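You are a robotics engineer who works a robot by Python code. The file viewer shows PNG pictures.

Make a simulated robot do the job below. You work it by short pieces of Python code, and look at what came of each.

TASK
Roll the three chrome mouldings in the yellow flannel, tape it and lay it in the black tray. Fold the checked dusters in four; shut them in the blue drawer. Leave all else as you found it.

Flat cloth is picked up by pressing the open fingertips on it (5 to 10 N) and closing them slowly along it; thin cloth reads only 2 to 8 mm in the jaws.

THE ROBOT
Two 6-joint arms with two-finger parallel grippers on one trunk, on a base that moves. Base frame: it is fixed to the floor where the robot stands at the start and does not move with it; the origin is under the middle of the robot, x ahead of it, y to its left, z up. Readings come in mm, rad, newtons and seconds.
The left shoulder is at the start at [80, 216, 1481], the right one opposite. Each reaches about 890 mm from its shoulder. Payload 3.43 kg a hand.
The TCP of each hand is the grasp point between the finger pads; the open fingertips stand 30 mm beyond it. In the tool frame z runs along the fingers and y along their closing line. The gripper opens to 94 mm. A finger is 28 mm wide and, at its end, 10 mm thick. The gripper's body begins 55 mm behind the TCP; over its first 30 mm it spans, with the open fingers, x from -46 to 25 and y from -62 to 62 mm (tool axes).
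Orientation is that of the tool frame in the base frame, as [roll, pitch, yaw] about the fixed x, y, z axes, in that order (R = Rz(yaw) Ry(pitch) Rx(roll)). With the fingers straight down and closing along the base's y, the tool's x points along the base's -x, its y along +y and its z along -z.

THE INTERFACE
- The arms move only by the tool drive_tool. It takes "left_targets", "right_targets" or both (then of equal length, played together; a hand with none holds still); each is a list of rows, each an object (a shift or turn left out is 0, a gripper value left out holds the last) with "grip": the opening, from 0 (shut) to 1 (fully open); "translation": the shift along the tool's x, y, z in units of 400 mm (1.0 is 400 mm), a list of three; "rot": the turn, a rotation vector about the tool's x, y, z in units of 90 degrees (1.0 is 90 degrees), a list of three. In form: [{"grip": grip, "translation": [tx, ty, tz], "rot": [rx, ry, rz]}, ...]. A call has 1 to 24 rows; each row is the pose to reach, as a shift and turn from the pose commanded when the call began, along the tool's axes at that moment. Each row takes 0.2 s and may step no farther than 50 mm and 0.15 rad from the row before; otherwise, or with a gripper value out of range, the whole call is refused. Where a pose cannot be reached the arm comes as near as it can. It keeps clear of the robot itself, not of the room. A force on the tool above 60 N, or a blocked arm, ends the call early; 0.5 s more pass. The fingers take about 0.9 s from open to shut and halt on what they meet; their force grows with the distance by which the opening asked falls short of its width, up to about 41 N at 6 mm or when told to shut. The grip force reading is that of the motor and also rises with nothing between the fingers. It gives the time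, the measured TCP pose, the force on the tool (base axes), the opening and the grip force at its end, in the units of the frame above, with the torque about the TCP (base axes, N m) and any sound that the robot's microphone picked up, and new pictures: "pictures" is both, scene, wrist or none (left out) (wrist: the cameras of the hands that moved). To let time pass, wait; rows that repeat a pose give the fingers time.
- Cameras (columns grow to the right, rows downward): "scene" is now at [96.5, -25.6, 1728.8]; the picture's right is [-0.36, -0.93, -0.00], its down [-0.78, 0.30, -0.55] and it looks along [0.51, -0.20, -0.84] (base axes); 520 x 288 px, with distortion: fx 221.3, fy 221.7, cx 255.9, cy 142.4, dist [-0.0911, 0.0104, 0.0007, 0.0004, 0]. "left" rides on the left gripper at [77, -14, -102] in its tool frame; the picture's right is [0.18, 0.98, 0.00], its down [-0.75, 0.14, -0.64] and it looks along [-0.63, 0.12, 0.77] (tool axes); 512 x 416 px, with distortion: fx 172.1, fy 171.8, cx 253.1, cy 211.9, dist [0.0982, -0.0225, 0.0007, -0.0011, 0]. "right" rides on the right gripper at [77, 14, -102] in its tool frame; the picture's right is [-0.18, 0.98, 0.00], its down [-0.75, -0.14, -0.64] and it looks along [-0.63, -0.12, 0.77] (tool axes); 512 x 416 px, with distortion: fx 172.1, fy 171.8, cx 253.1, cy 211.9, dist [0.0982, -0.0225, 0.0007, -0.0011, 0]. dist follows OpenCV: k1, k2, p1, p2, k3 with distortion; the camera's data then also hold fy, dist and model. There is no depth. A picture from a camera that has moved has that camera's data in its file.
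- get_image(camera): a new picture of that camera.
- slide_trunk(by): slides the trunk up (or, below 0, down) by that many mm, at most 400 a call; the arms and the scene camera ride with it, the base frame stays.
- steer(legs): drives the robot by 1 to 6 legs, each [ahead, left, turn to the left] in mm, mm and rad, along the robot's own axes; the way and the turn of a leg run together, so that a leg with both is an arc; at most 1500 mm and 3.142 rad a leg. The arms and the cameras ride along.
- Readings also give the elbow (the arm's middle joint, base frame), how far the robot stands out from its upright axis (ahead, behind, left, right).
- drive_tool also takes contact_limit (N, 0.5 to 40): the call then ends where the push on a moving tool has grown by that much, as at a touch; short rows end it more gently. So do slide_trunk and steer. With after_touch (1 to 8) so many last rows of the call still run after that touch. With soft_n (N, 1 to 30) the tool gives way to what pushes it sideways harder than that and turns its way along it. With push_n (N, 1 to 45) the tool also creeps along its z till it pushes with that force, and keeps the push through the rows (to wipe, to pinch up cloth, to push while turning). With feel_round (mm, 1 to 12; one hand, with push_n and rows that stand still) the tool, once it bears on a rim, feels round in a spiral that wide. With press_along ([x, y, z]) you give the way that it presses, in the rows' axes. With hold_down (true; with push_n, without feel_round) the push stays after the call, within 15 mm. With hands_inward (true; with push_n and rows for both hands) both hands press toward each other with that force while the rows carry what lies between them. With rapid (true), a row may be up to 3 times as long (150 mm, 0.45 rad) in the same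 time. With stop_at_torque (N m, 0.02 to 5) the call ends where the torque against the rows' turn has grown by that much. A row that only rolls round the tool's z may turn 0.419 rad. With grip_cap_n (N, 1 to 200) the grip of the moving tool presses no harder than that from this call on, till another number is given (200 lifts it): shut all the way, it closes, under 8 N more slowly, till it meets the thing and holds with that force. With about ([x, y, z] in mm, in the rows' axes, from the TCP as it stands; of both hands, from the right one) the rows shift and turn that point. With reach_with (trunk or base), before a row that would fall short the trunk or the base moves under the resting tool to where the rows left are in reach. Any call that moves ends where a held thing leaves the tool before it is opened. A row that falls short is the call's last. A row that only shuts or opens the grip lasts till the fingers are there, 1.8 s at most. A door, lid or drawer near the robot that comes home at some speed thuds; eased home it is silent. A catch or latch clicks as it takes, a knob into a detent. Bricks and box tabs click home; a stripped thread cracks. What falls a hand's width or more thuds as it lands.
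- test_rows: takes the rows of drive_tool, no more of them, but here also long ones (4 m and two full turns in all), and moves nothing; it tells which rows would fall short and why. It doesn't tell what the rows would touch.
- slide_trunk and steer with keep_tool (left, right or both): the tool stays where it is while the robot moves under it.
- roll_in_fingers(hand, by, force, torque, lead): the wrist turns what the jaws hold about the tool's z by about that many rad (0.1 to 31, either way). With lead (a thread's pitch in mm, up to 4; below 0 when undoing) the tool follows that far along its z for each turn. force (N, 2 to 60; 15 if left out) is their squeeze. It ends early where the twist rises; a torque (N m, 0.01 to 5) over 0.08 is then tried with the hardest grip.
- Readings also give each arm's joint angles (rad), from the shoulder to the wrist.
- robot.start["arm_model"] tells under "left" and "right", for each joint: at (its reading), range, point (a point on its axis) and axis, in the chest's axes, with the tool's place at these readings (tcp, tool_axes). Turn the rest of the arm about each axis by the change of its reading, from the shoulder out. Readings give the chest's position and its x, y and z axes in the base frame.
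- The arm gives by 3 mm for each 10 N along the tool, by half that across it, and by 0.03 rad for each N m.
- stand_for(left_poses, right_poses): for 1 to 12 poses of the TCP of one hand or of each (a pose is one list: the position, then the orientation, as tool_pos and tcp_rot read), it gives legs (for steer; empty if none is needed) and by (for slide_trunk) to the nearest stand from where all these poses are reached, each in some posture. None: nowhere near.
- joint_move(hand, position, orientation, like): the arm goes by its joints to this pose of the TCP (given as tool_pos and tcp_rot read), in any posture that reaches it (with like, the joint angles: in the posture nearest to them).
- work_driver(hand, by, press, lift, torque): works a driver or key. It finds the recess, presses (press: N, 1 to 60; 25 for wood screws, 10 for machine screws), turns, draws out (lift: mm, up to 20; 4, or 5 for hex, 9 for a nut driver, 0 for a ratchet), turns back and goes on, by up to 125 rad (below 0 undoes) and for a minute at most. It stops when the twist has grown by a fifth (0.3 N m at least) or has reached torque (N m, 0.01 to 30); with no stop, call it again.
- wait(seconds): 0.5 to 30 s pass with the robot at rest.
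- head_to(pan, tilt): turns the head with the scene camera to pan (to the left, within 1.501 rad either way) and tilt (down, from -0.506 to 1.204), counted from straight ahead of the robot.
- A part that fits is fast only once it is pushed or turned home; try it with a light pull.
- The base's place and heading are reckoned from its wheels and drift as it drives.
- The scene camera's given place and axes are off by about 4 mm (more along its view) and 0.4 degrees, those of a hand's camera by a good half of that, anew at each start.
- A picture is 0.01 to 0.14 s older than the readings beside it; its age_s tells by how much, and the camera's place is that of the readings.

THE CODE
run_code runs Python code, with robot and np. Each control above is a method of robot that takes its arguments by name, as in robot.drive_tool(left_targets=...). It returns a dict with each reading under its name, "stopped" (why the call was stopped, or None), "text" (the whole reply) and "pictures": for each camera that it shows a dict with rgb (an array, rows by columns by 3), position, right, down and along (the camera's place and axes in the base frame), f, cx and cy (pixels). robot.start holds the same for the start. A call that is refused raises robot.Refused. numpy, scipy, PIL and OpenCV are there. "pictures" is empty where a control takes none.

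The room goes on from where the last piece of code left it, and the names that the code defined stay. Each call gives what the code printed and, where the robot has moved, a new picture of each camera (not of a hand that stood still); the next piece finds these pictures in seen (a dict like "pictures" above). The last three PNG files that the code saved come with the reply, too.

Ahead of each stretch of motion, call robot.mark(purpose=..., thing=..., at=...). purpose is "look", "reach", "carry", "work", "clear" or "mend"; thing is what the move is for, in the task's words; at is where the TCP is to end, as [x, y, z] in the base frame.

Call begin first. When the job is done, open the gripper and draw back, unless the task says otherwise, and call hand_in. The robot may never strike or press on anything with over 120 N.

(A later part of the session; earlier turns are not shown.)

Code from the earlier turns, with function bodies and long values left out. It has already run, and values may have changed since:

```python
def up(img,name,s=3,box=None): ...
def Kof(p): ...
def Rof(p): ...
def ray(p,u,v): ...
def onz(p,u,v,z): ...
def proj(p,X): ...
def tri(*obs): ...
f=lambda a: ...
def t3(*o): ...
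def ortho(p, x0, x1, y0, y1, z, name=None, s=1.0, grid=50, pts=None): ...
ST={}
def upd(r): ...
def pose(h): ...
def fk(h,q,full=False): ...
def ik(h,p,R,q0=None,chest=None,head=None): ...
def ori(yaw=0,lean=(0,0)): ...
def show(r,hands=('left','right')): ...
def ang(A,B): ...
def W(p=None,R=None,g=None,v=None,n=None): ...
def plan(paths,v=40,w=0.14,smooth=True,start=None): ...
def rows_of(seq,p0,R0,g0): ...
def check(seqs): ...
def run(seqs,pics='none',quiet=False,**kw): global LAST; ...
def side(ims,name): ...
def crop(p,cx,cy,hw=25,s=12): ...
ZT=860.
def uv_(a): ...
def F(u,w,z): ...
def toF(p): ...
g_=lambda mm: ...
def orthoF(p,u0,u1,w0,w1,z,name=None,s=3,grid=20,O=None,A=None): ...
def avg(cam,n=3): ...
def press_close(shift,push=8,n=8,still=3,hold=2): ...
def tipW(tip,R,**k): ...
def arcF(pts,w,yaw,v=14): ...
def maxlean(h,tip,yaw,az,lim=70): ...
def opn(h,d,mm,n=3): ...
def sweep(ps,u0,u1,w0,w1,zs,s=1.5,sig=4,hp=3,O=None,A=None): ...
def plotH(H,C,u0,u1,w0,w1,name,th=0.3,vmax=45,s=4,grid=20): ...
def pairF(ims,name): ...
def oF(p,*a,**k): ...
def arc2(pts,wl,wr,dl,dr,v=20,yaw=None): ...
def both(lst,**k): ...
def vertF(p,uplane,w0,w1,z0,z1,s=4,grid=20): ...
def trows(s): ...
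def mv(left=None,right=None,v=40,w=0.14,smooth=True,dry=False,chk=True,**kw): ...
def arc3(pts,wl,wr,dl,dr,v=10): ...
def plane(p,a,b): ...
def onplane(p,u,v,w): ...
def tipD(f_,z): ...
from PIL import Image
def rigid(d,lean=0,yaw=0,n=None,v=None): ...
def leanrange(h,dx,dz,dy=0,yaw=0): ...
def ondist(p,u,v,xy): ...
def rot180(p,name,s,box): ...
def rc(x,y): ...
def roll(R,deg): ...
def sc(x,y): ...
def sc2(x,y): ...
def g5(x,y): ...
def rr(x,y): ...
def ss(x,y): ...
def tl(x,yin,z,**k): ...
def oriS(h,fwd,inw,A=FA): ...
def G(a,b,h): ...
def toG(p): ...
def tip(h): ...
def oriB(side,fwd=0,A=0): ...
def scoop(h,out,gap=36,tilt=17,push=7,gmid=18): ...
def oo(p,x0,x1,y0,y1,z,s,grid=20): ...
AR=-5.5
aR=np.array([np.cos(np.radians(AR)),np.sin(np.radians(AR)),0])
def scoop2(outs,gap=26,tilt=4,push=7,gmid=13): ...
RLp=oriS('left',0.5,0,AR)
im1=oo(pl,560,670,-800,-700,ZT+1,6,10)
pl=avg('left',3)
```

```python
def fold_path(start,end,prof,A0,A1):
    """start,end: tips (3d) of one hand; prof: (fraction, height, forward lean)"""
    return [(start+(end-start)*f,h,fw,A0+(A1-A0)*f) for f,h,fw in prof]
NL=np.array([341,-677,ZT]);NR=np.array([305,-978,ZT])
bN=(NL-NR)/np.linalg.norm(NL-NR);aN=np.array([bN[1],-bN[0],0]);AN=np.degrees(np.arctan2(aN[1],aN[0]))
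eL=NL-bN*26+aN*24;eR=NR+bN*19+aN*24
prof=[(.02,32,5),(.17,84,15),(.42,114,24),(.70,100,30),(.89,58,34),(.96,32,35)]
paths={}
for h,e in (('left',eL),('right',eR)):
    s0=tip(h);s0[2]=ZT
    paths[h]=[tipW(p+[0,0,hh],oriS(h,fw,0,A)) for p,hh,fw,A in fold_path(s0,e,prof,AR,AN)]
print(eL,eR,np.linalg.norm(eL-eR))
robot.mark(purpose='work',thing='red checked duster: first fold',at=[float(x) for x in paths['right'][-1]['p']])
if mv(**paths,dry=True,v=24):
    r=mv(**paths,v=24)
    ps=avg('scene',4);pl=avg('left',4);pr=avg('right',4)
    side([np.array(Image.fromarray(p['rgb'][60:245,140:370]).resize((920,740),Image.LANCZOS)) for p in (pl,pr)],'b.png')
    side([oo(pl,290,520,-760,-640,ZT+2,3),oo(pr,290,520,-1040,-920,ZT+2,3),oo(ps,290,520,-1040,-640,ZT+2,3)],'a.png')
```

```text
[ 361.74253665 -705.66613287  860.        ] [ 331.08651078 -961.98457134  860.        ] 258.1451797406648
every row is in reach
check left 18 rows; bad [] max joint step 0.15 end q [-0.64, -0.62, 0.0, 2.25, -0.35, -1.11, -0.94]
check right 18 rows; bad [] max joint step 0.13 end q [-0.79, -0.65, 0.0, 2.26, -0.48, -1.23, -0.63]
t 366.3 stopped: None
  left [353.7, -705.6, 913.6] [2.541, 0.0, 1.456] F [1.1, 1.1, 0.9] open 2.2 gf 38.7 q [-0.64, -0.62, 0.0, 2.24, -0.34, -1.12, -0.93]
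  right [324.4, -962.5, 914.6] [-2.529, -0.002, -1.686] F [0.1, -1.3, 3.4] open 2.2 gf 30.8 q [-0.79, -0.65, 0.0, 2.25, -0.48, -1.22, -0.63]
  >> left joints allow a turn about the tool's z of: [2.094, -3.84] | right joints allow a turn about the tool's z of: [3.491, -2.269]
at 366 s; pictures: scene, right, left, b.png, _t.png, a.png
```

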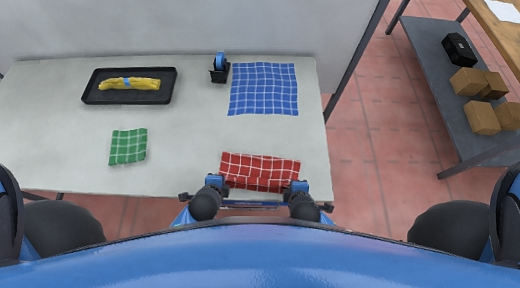

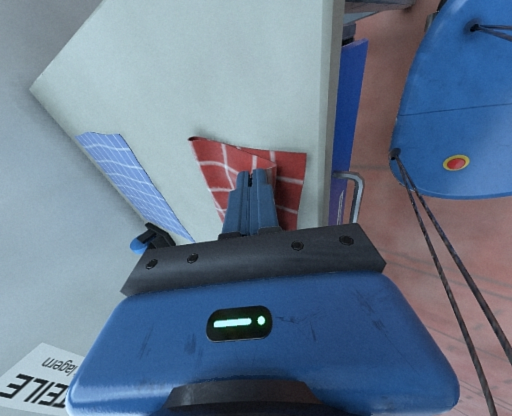

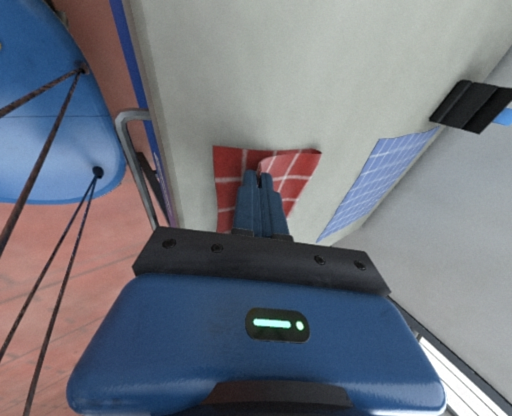

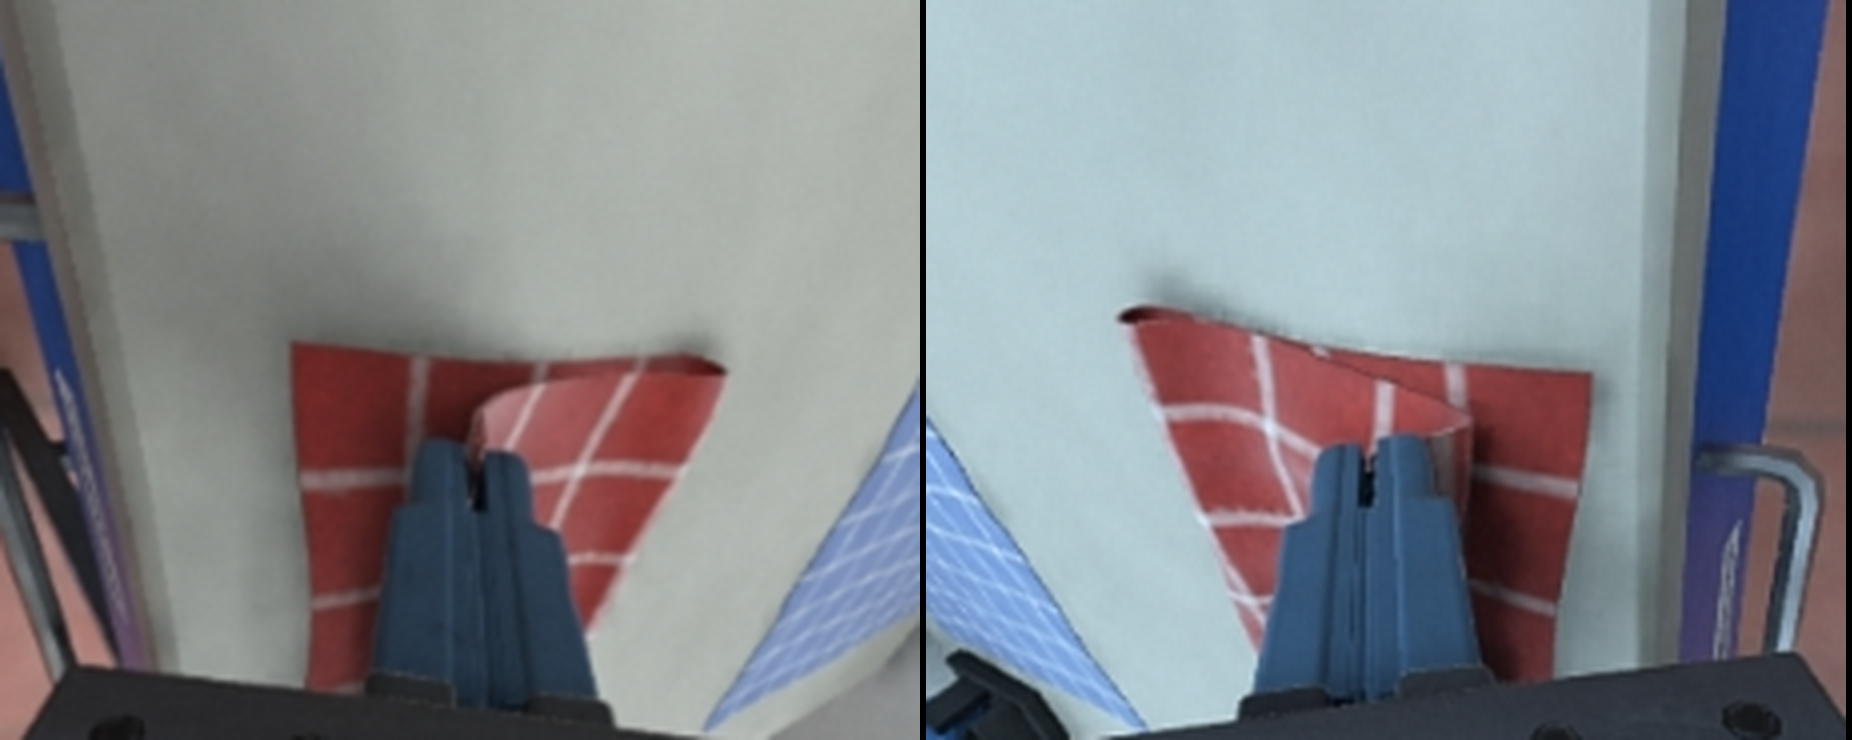

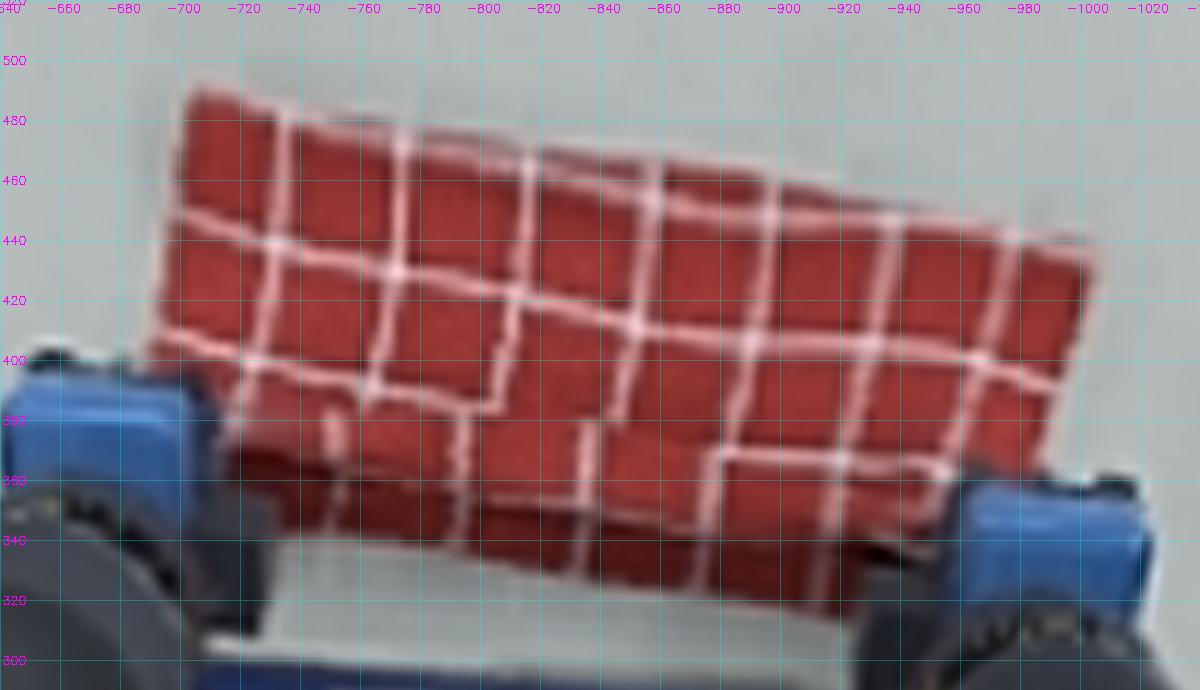

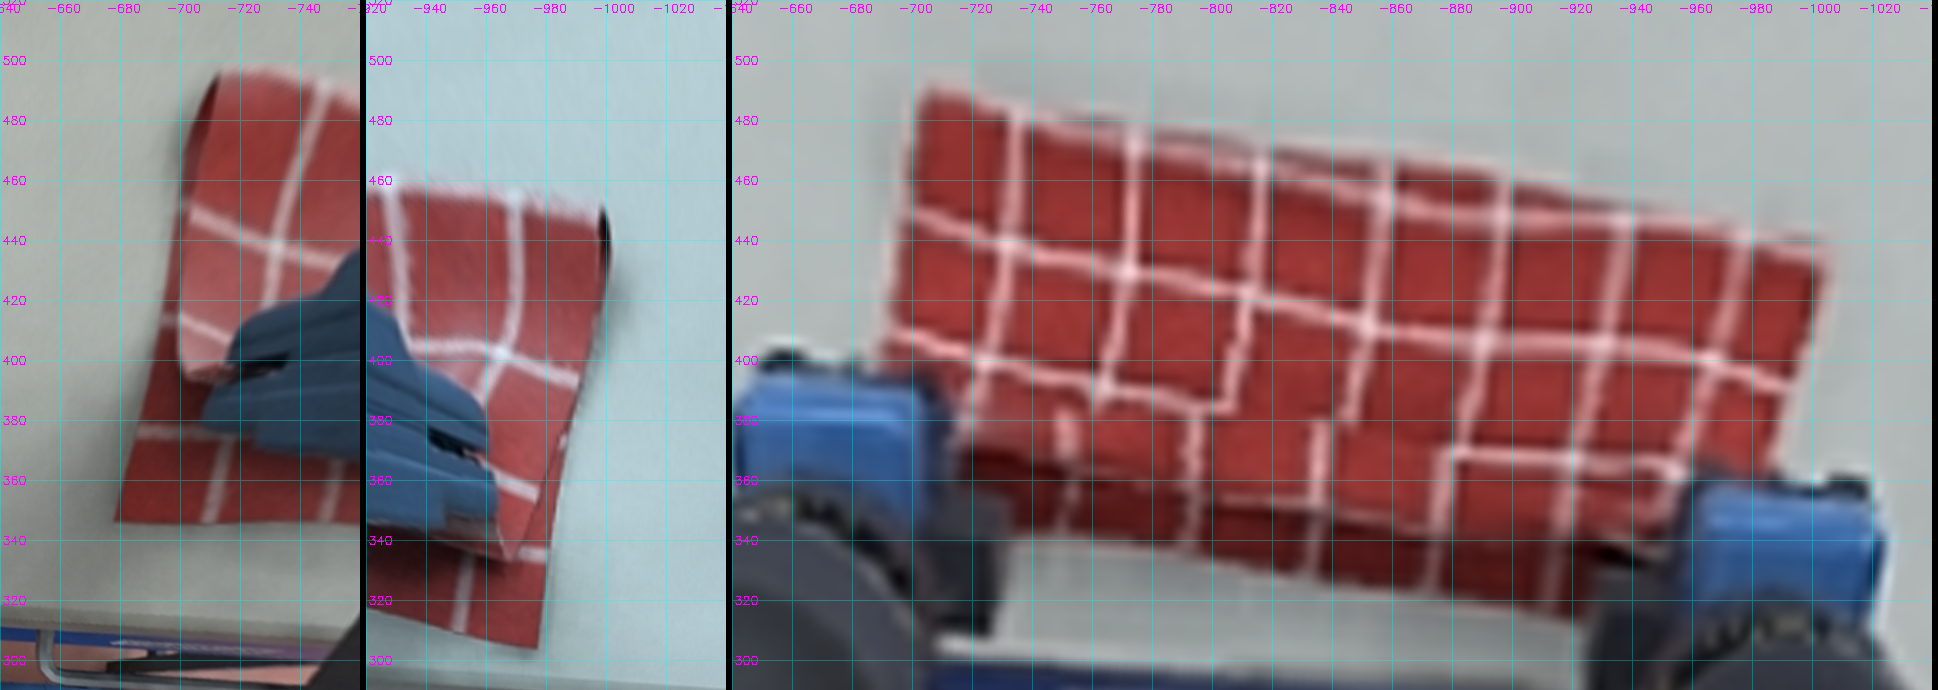

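```python
for fw in (58,52,46):
    L=[tipW([362,-705,ZT+22],oriS('left',(fw+35)/2,0,AN)),tipW([356,-704,ZT+15],oriS('left',fw,0,AN))]
    Rr=[tipW([328,-963,ZT+22],oriS('right',(fw+35)/2,0,AN)),tipW([318,-962,ZT+15],oriS('right',fw,0,AN))]
    s=plan({'left':L,'right':Rr},v=8,w=.08);t=trows(s);print(fw,t)
    if 'fall short' not in t: break
r=mv(left=L,right=Rr,v=8,w=.08)
ps=avg('scene',4);pl=avg('left',4);pr=avg('right',4)
side([np.array(Image.fromarray(p['rgb'][60:245,140:370]).resize((920,740),Image.LANCZOS)) for p in (pl,pr)],'b.png')
side([oo(pl,270,520,-760,-640,ZT+2,3),oo(pr,270,520,-1040,-920,ZT+2,3),oo(ps,270,520,-1040,-640,ZT+2,3)],'a.png')
```

```text
58 left hand would fall short: row 6 (row 6: the arm would meet the robot's body; short by 3.0 mm and 0.035 rad; no clear posture reaches the last pose from here; it does with the base -71.0 mm ahead and 71.0 to the left; it does with the tool turned by [0.035, 0.262, 0.0] rad about the base axes; with reach_with the robot looks for a place from which the rows are in reach)
right hand would fall short: row 3, 4, 5, 6 (row 3: the arm would meet the robot's body; short by 5.0 mm and 0.035 rad; no clear posture reaches the last pose from here; it does with the base 0.0 mm ahead and 100.0 to the left; it does with the tool turned by [0.122, 0.175, 0.157] rad about the base axes; with reach_with the robot looks for a place from which the rows are in reach)
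52 right hand would fall short: row 4, 5, 6 (row 4: the arm would meet the robot's body; short by 6.0 mm and 0.052 rad; no clear posture reaches the last pose from here; it does with the base 0.0 mm ahead and 100.0 to the left; it does with the tool turned by [0.035, 0.262, 0.0] rad about the base axes; with reach_with the robot looks for a place from which the rows are in reach)
46 right hand would fall short: row 5 (row 5: the arm would meet the robot's body; short by 10.0 mm and 0.07 rad; no clear posture reaches the last pose from here; it does with the base 0.0 mm ahead and 100.0 to the left; it does with the tool turned by [0.035, 0.262, 0.0] rad about the base axes; with reach_with the robot looks for a place from which the rows are in reach)
Traceback (most recent call last):
  File "code151", line 6, in <module>
    r=mv(left=L,right=Rr,v=8,w=.08)
  File "code47", line 11, in mv
    if 'would fall short' in t: raise RuntimeError(t)
                                ^^^^^^^^^^^^^^^^^^^^^
RuntimeError: right hand would fall short: row 5 (row 5: the arm would meet the robot's body; short by 10.0 mm and 0.07 rad; no clear posture reaches the last pose from here; it does with the base 0.0 mm ahead and 100.0 to the left; it does with the tool turned by [0.035, 0.262, 0.0] rad about the base axes; with reach_with the robot looks for a place from which the rows are in reach)
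at 366 s; pictures: scene
```

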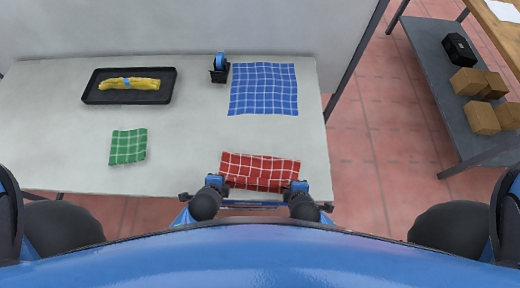

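```python
ok=False
for fw,iw in ((50,10),(46,10),(44,6),(42,5),(40,0),(37,0)):
    L=[tipW([362,-705,ZT+22],oriS('left',43,0,AN)),tipW([356,-704,ZT+15],oriS('left',50,0,AN))]
    Rr=[tipW([328,-963,ZT+22],oriS('right',(fw+35)/2,iw/2,AN)),tipW([318,-962,ZT+15],oriS('right',fw,iw,AN))]
    s=plan({'left':L,'right':Rr},v=8,w=.08);t=trows(s);print(fw,iw,t[:90])
    if 'fall short' not in t: ok=True;break
if ok:
    r=mv(left=L,right=Rr,v=8,w=.08)
    ps=avg('scene',4);pl=avg('left',4);pr=avg('right',4)
    side([np.array(Image.fromarray(p['rgb'][60:245,140:370]).resize((920,740),Image.LANCZOS)) for p in (pl,pr)],'b.png')
    side([oo(pl,270,520,-760,-640,ZT+2,3),oo(pr,270,520,-1040,-920,ZT+2,3),oo(ps,270,520,-1040,-640,ZT+2,3)],'a.png')
```

```text
50 10 every row is in reach
t 368.1 stopped: None
  left [333.0, -701.2, 893.9] [2.265, 0.005, 1.454] F [0.0, -0.1, -0.9] open 2.2 gf 39.0 q [-1.0, -0.73, 0.0, 2.1, -0.85, -0.95, -0.27]
  right [294.5, -964.0, 894.2] [-2.26, 0.112, -1.555] F [0.1, -1.8, 2.8] open 1.9 gf 31.5 q [-1.22, -0.81, 0.0, 2.11, -0.92, -1.01, 0.04]
  >> left joints allow a turn about the tool's z of: [2.618, -3.142] | right joints allow a turn about the tool's z of: [2.967, -2.967]
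at 368 s; pictures: scene, right, left, b.png, _t.png, a.png
```

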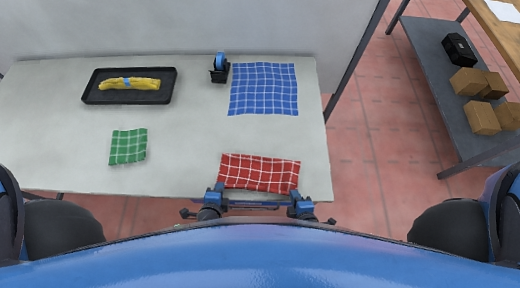

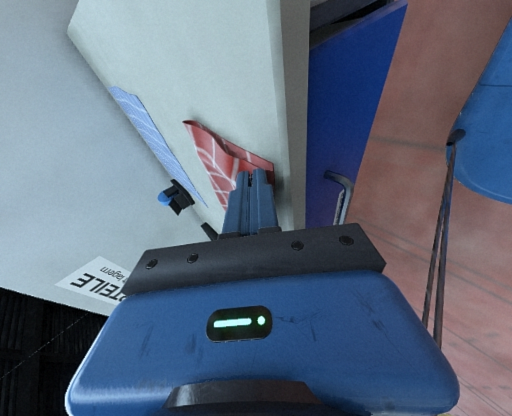

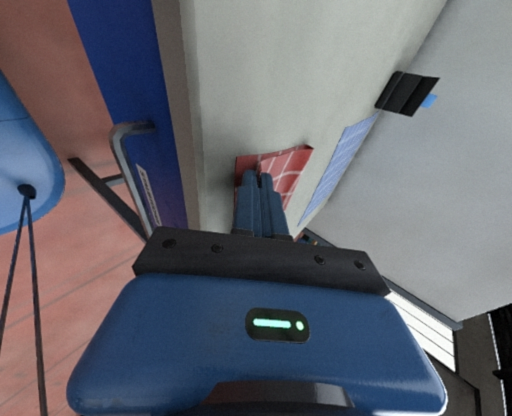

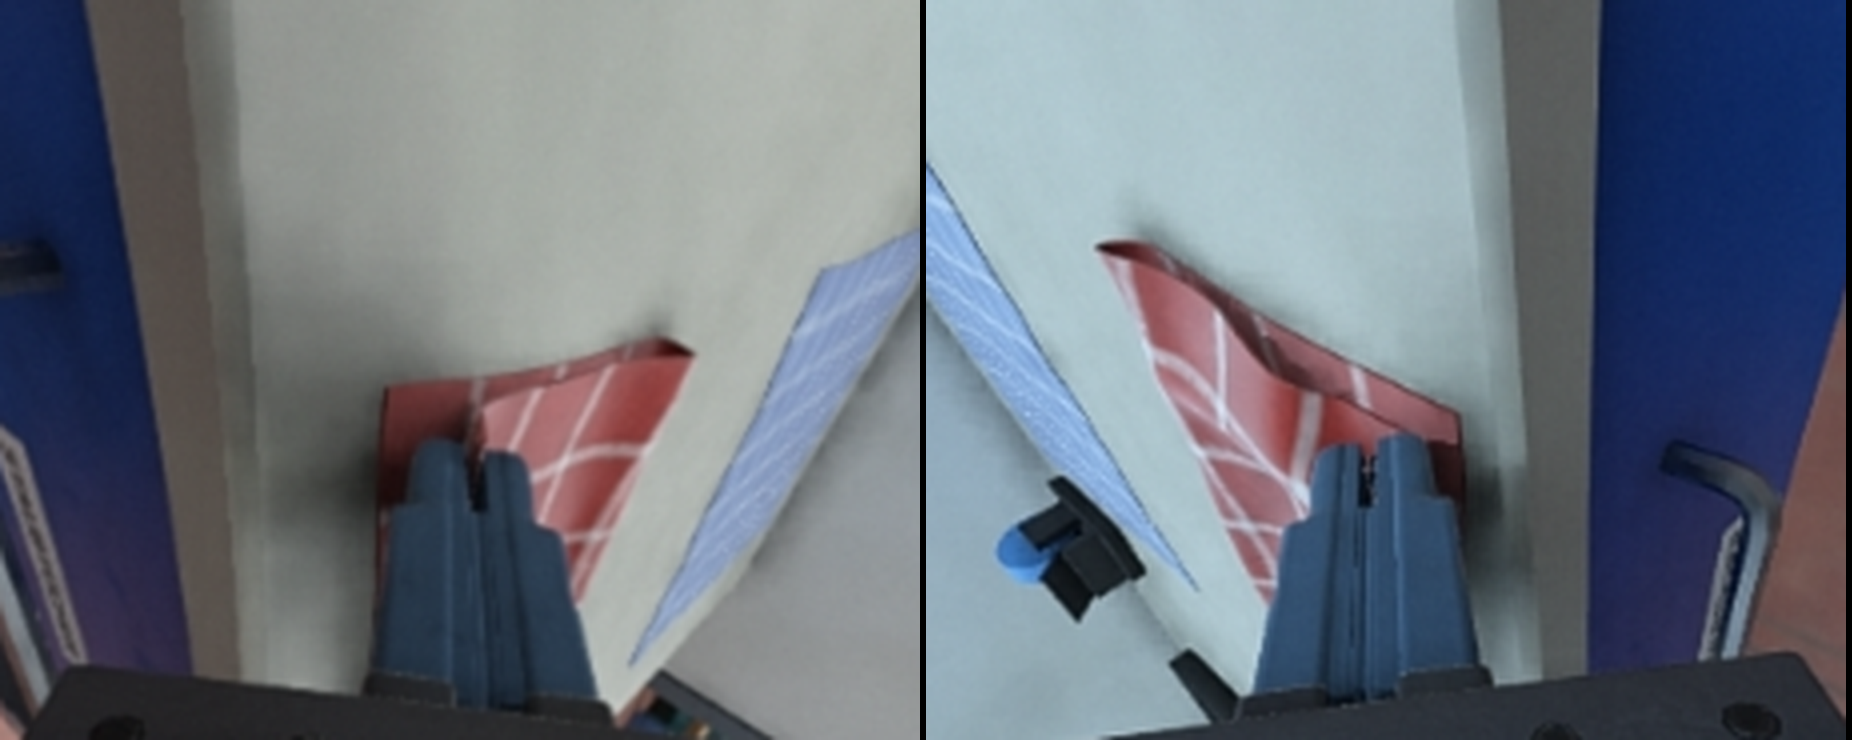

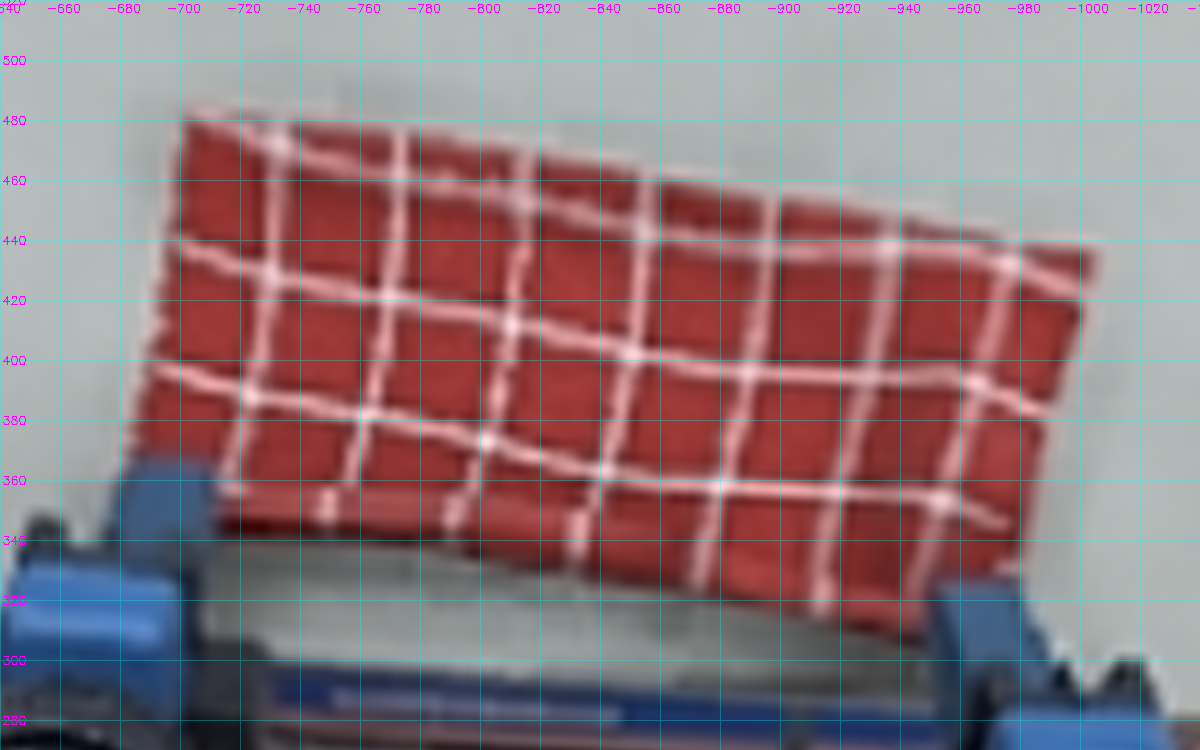

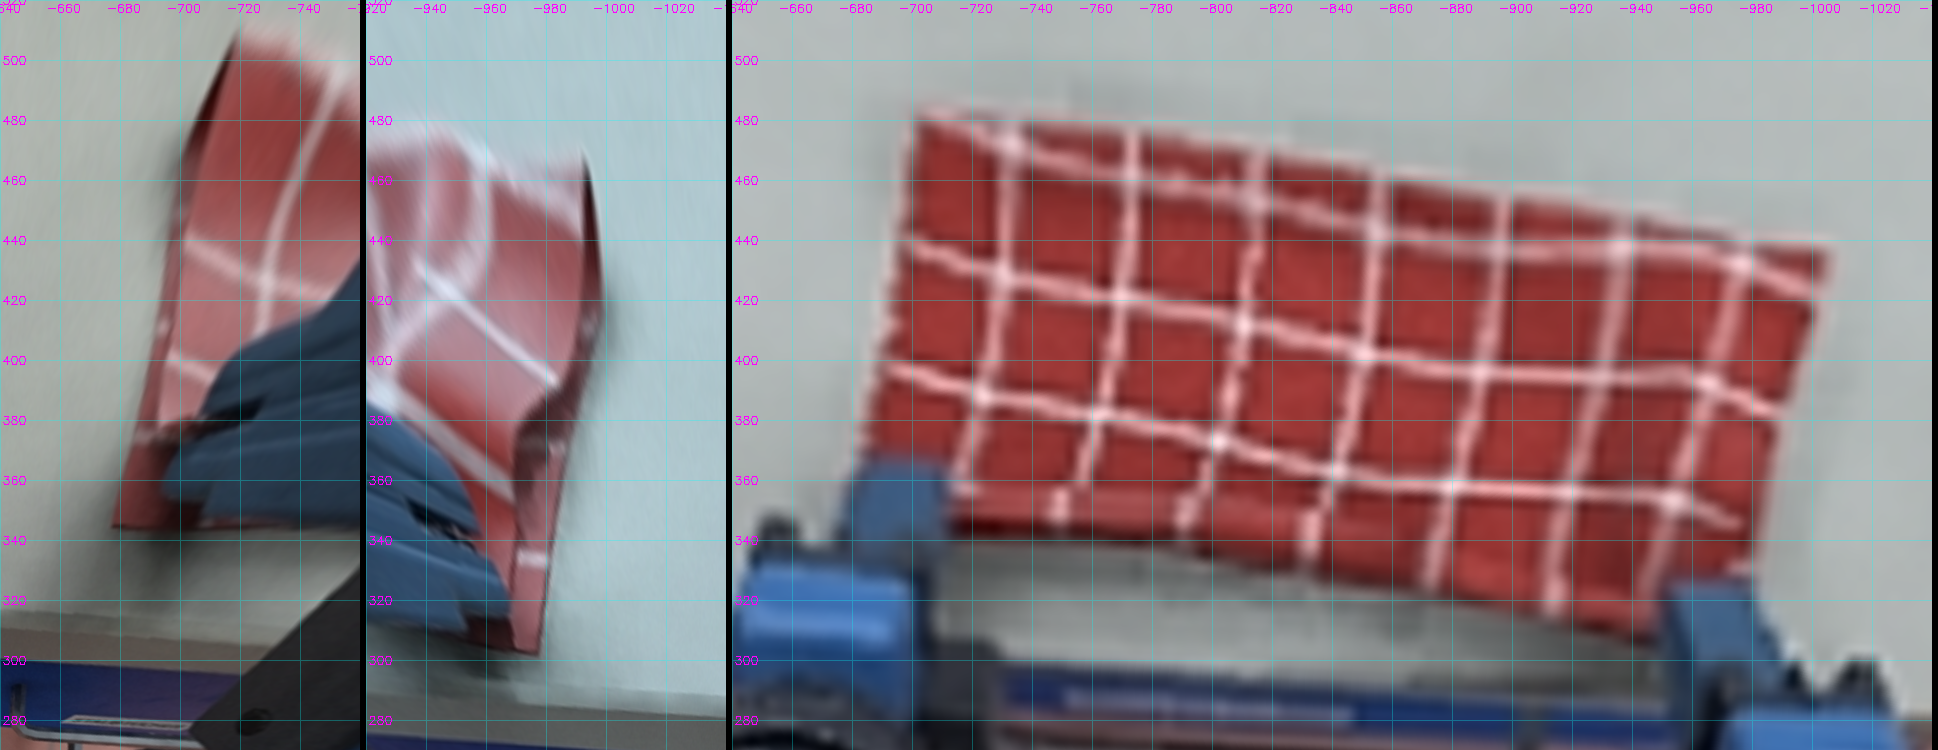

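```python
robot.mark(purpose='clear',thing='red checked duster',at=[350,-1000,960])
paths={}
for h in ('left','right'):
    p,R=pose(h);up_=R[:,1]*np.sign(R[2,1]);p1=p+aN*8
    paths[h]=[W(p1,n=2),W(p1+up_*2,g=g_(5),n=1),W(p1+up_*15,g=g_(32),n=4),W(p1+up_*15-aN*6+[0,0,30],n=2)]
paths['left'].append(tipW([400,-640,965],oriS('left',26,10,AN)))
paths['right'].append(tipW([380,-1020,945],oriS('right',24,10,AN)))
if mv(**paths,dry=True,v=30):
    r=mv(**paths,v=30)
    ps=avg('scene',5);pl=avg('left',4);pr=avg('right',4)
    side([np.array(Image.fromarray(p['rgb'][60:245,140:370]).resize((920,740),Image.LANCZOS)) for p in (pl,pr)],'b.png')
    side([oo(pl,270,520,-760,-640,ZT+2,3),oo(pr,270,520,-1040,-920,ZT+2,3),oo(ps,270,520,-1040,-640,ZT+2,3)],'a.png')
```

```text
every row is in reach
check left 13 rows; bad [] max joint step 0.51 end q [0.15, -0.48, 0.0, 2.45, 0.27, -1.57, -1.78]
check right 13 rows; bad [] max joint step 0.61 end q [0.04, -0.5, 0.0, 2.42, 0.16, -1.49, -1.55]
t 372.1 stopped: None
  left [388.7, -634.0, 991.1] [2.683, 0.154, 1.373] F [0.0, 0.7, -0.1] open 31.4 gf 0.1 q [0.14, -0.47, 0.0, 2.45, 0.26, -1.57, -1.77]
  right [368.6, -1023.7, 971.3] [-2.717, 0.157, -1.618] F [-0.6, -0.1, 2.7] open 32.0 gf 0.0 q [0.03, -0.5, 0.0, 2.41, 0.16, -1.49, -1.54]
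  >> left joints allow a turn about the tool's z of: [1.222, -4.712] | right joints allow a turn about the tool's z of: [4.538, -1.396]
at 372 s; pictures: scene, right, left, b.png, _t.png, a.png
```

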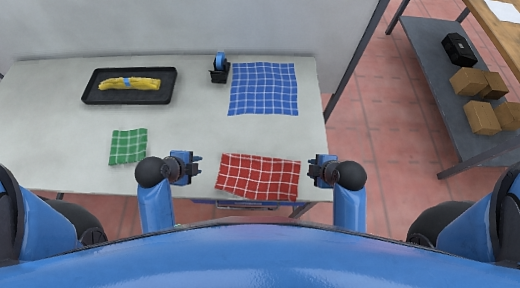

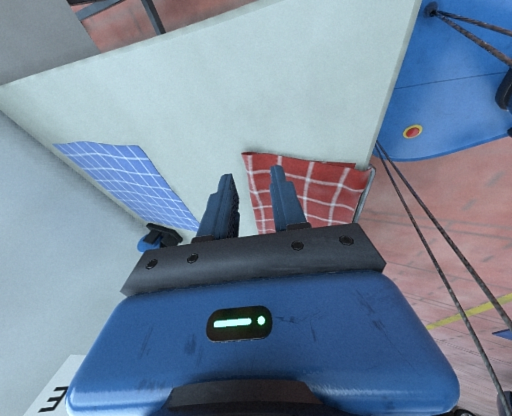

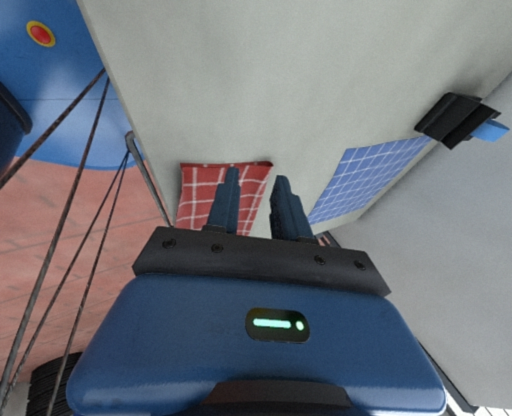

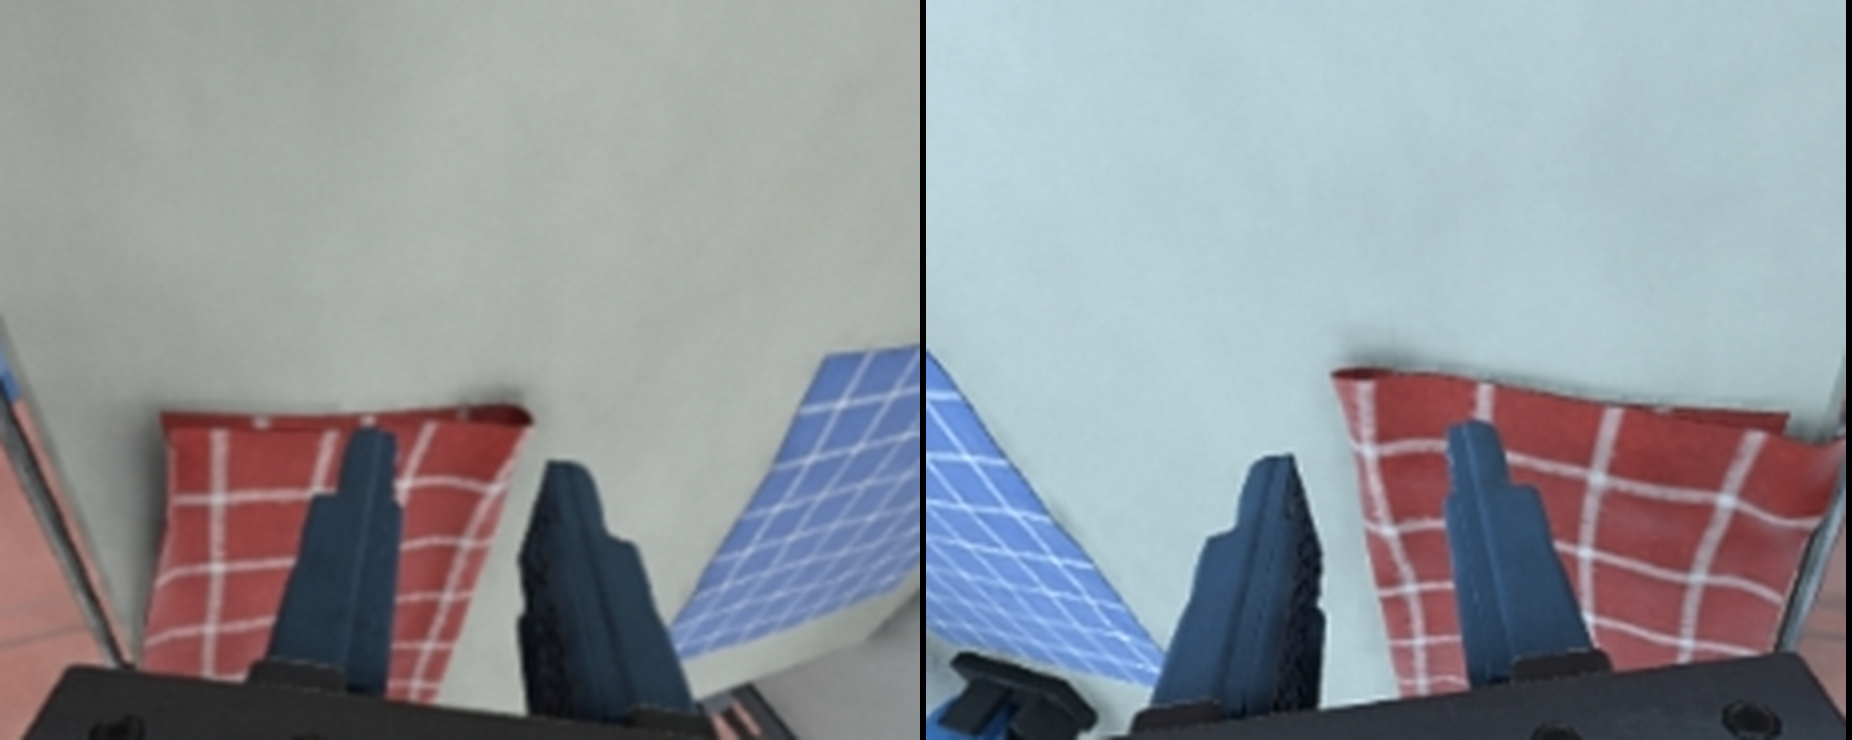

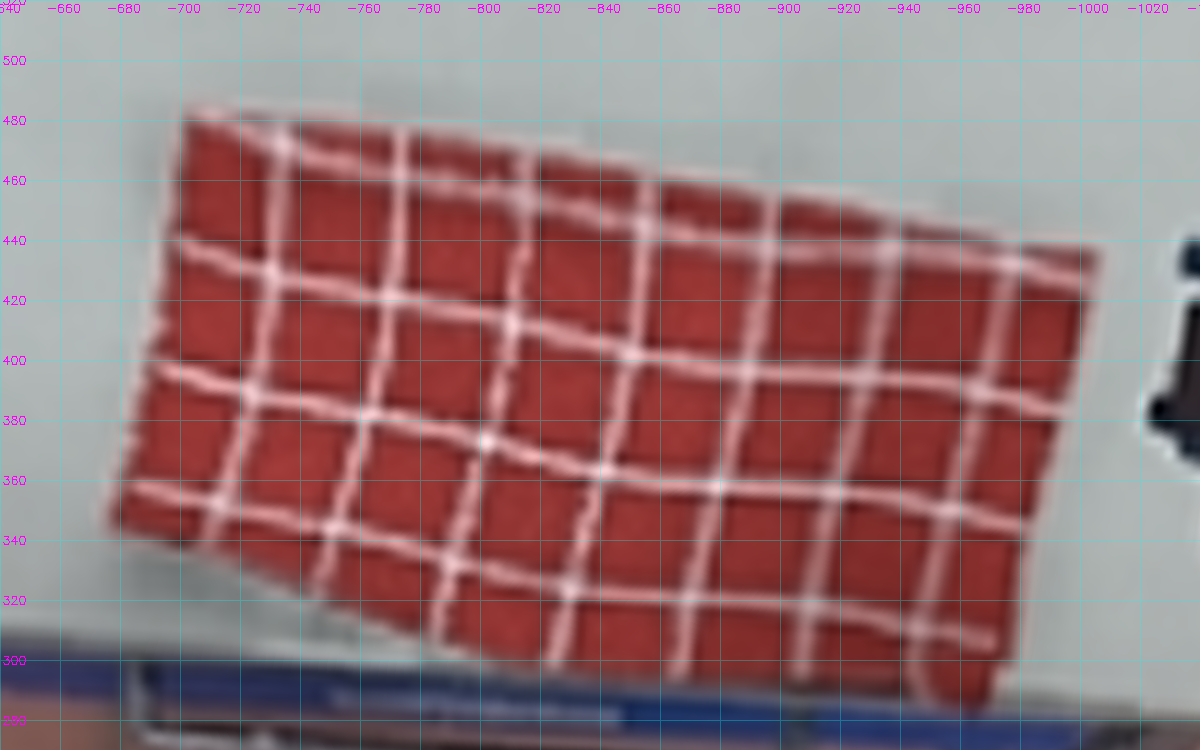

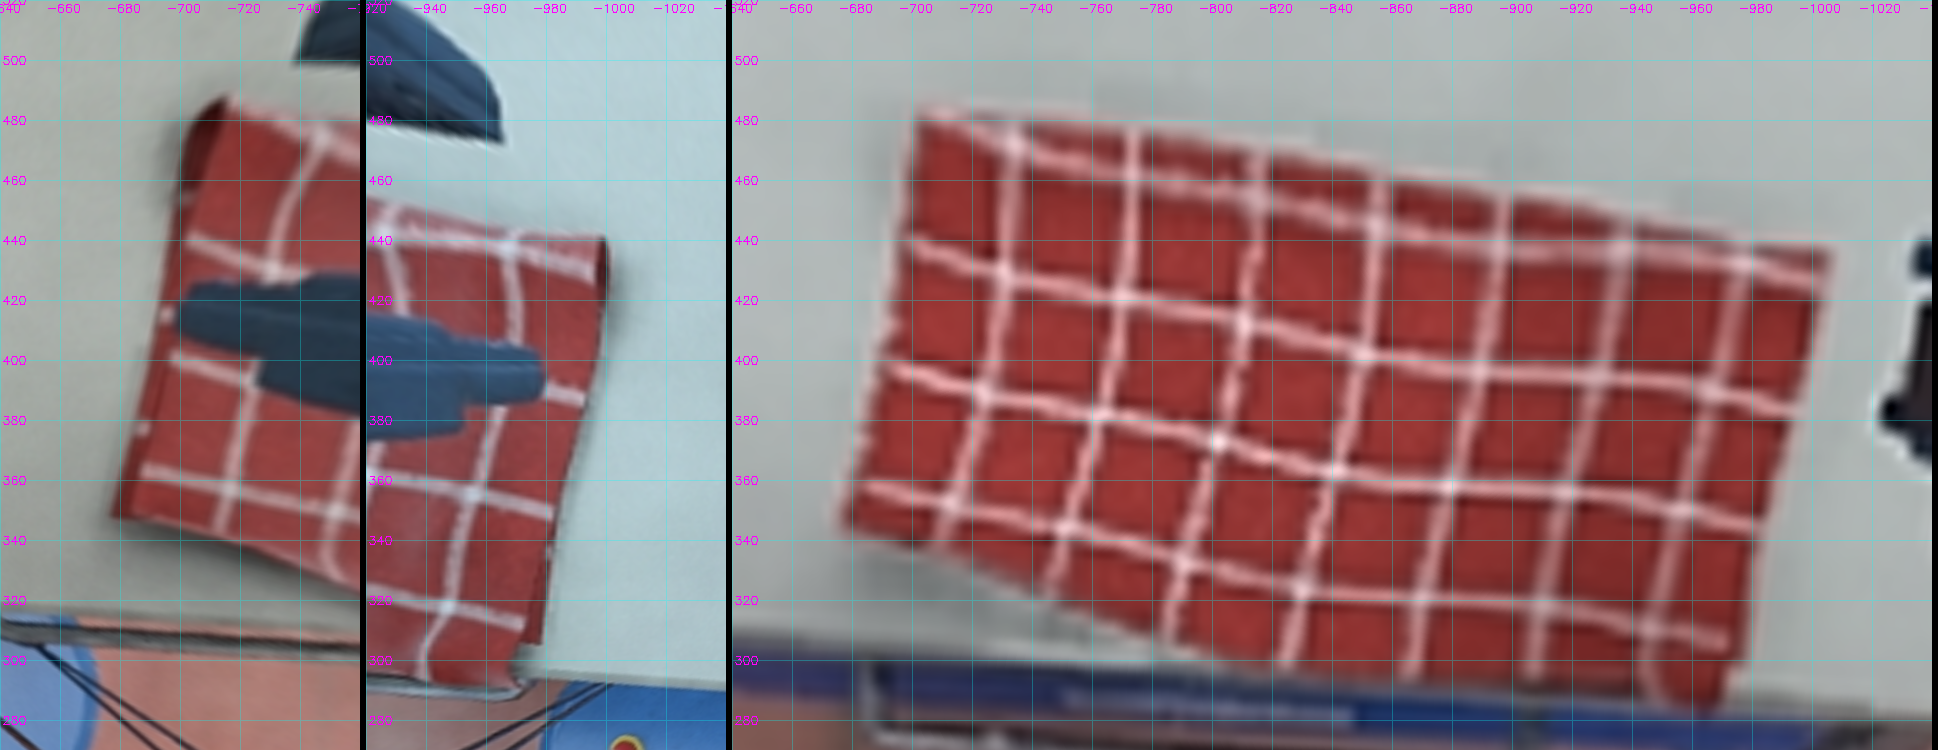

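```python
ps=avg('scene',8);pl=avg('left',8);pr=avg('right',8)
side([crop(ps,232,183,24,16),crop(ps,282,188,24,16)],'a.png')
side([crop(pl,200,190,42,10),crop(pr,345,195,42,10)],'b.png')
```

```text
at 372 s; pictures: a.png, b.png
```

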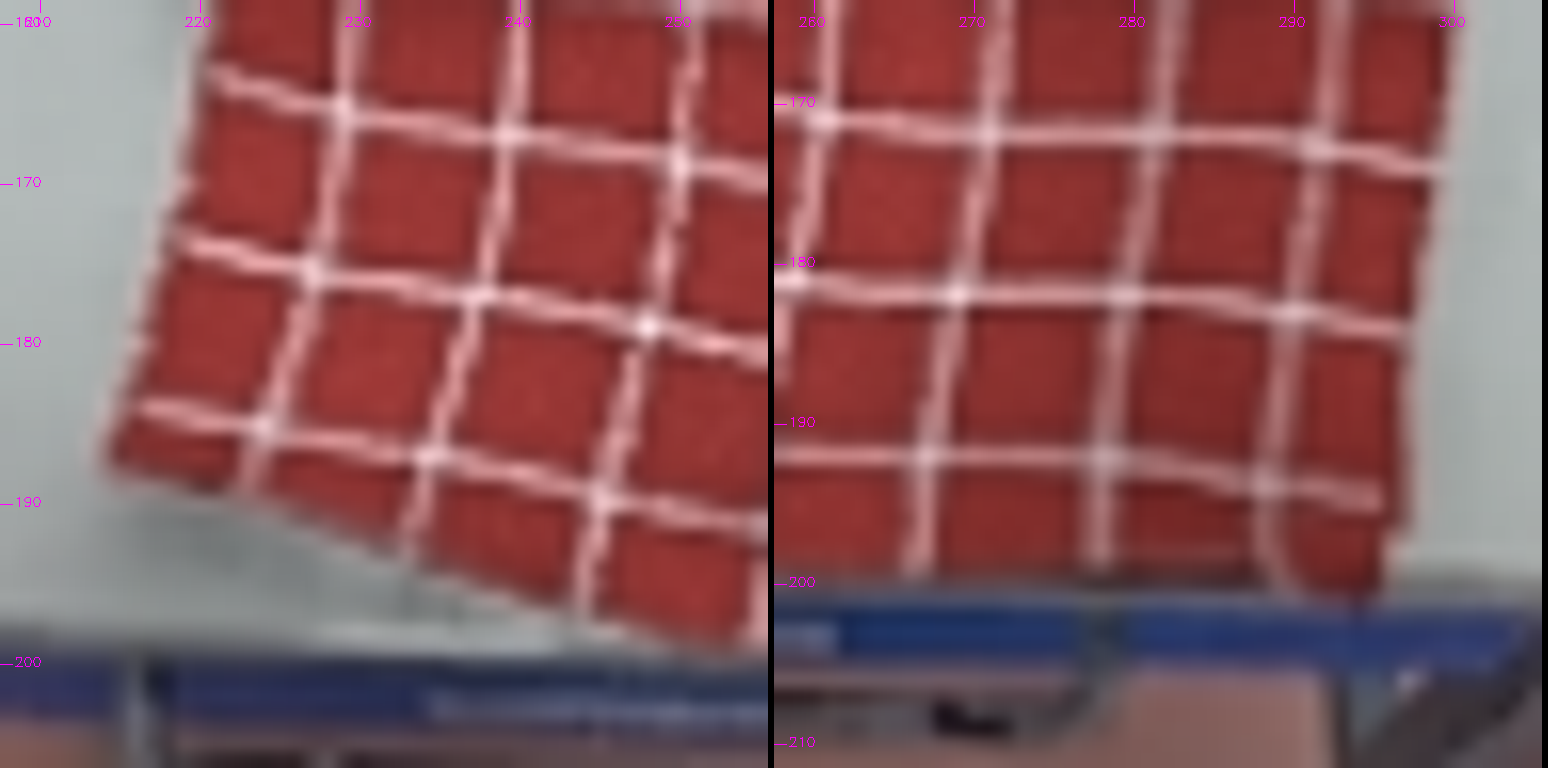

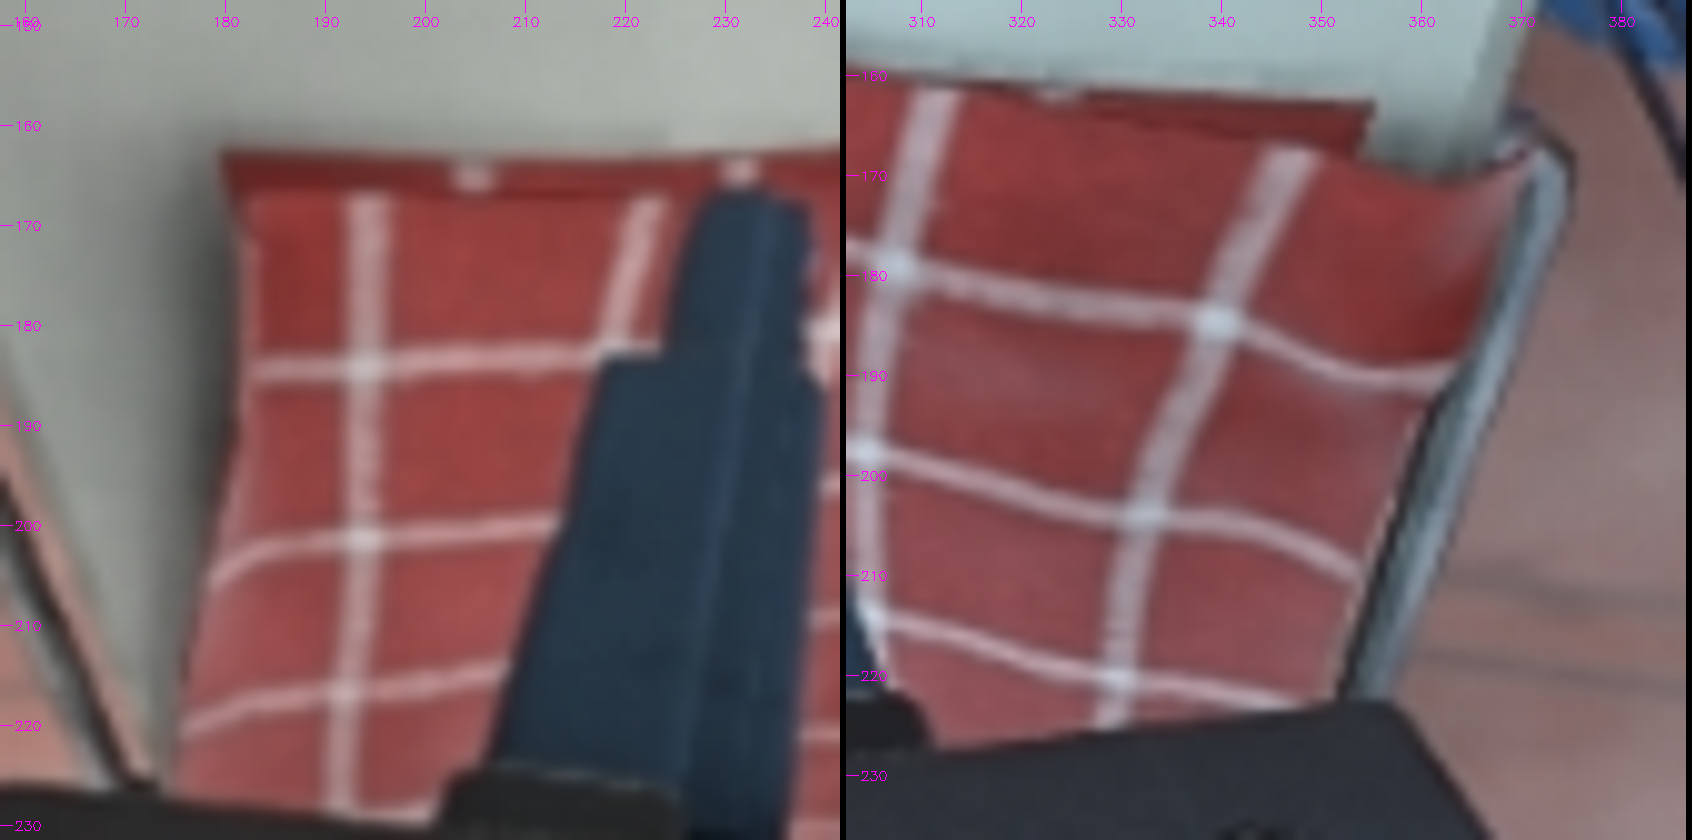

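```python
def c1(x,y): return (208+x/16-.5,159+y/16-.5)
def c2(x,y): return (258+(x-774)/16-.5,164+y/16-.5)
def l1(x,y): return (158+x/10-.5,148+y/10-.5)
def r1(x,y): return (303+(x-846)/10-.5,153+y/10-.5)
for k,a,b in (('lower NL',(105,463),(222,153)),('L7 end',(140,405),(370,196)),('x1',(265,428),(366,368)),('e1',(250,490),(250,374)),('x2',(430,456),(363,540)),('e2',(412,562),(210,585)),('x3',(600,500),(345,690)),('e3',(582,612),(182,730)),('y1',(316,275),(615,352))):
    print(k,tri((ps,*c1(*a)),(pl,*l1(*b))))
for k,a,b in (('lower NR',(1408,535),(1375,102)),('L7 end',(1383,497),(1295,150)),('x1',(1268,485),(1217,325)),('e1',(1290,580),(1450,377)),('x2',(1103,462),(1143,517)),('e2',(1100,562),(1355,573)),('x3',(928,455),(1120,680)),('corner',(1380,598),(1535,150)),('y1',(1293,315),(897,268))):
    print(k,tri((ps,*c2(*a)),(pr,*r1(*b))))
```

```text
lower NL (array([ 346.5, -676.8,  861.9]), [1.3, 1.3])
L7 end (array([ 360.8, -685. ,  863.9]), [2.7, 2.7])
x1 (array([ 354.3, -714. ,  863.7]), [2.7, 2.7])
e1 (array([ 339.7, -710.8,  863.5]), [2.4, 2.4])
x2 (array([ 346.9, -751.7,  861.3]), [2.7, 2.7])
e2 (array([ 322.8, -748.4,  865.1]), [3.9, 3.9])
x3 (array([ 336.1, -790.5,  859.2]), [3.1, 3.1])
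e3 (array([ 310.1, -786.2,  861.4]), [3.1, 3.1])
y1 (array([ 391.1, -724.7,  861. ]), [2.4, 2.4])
lower NR (array([ 301.6, -977.1,  858.5]), [3.5, 3.5])
L7 end (array([ 309.3, -972.3,  860.5]), [2.6, 2.6])
x1 (array([ 314.3, -946.4,  860.3]), [3.5, 3.5])
e1 (array([ 290.6, -947.4,  869.4]), [3.4, 3.4])
x2 (array([ 321.5, -909.6,  859.7]), [3.5, 3.5])
e2 (array([ 296.8, -906.4,  864.4]), [2.4, 2.4])
x3 (array([ 324.4, -870. ,  858.8]), [2.8, 2.8])
corner (array([ 287.3, -969.3,  857.4]), [2.8, 2.8])
y1 (array([ 352.1, -956.4,  862.4]), [2.7, 2.7])
at 372 s; pictures: none, as the robot has not moved
```

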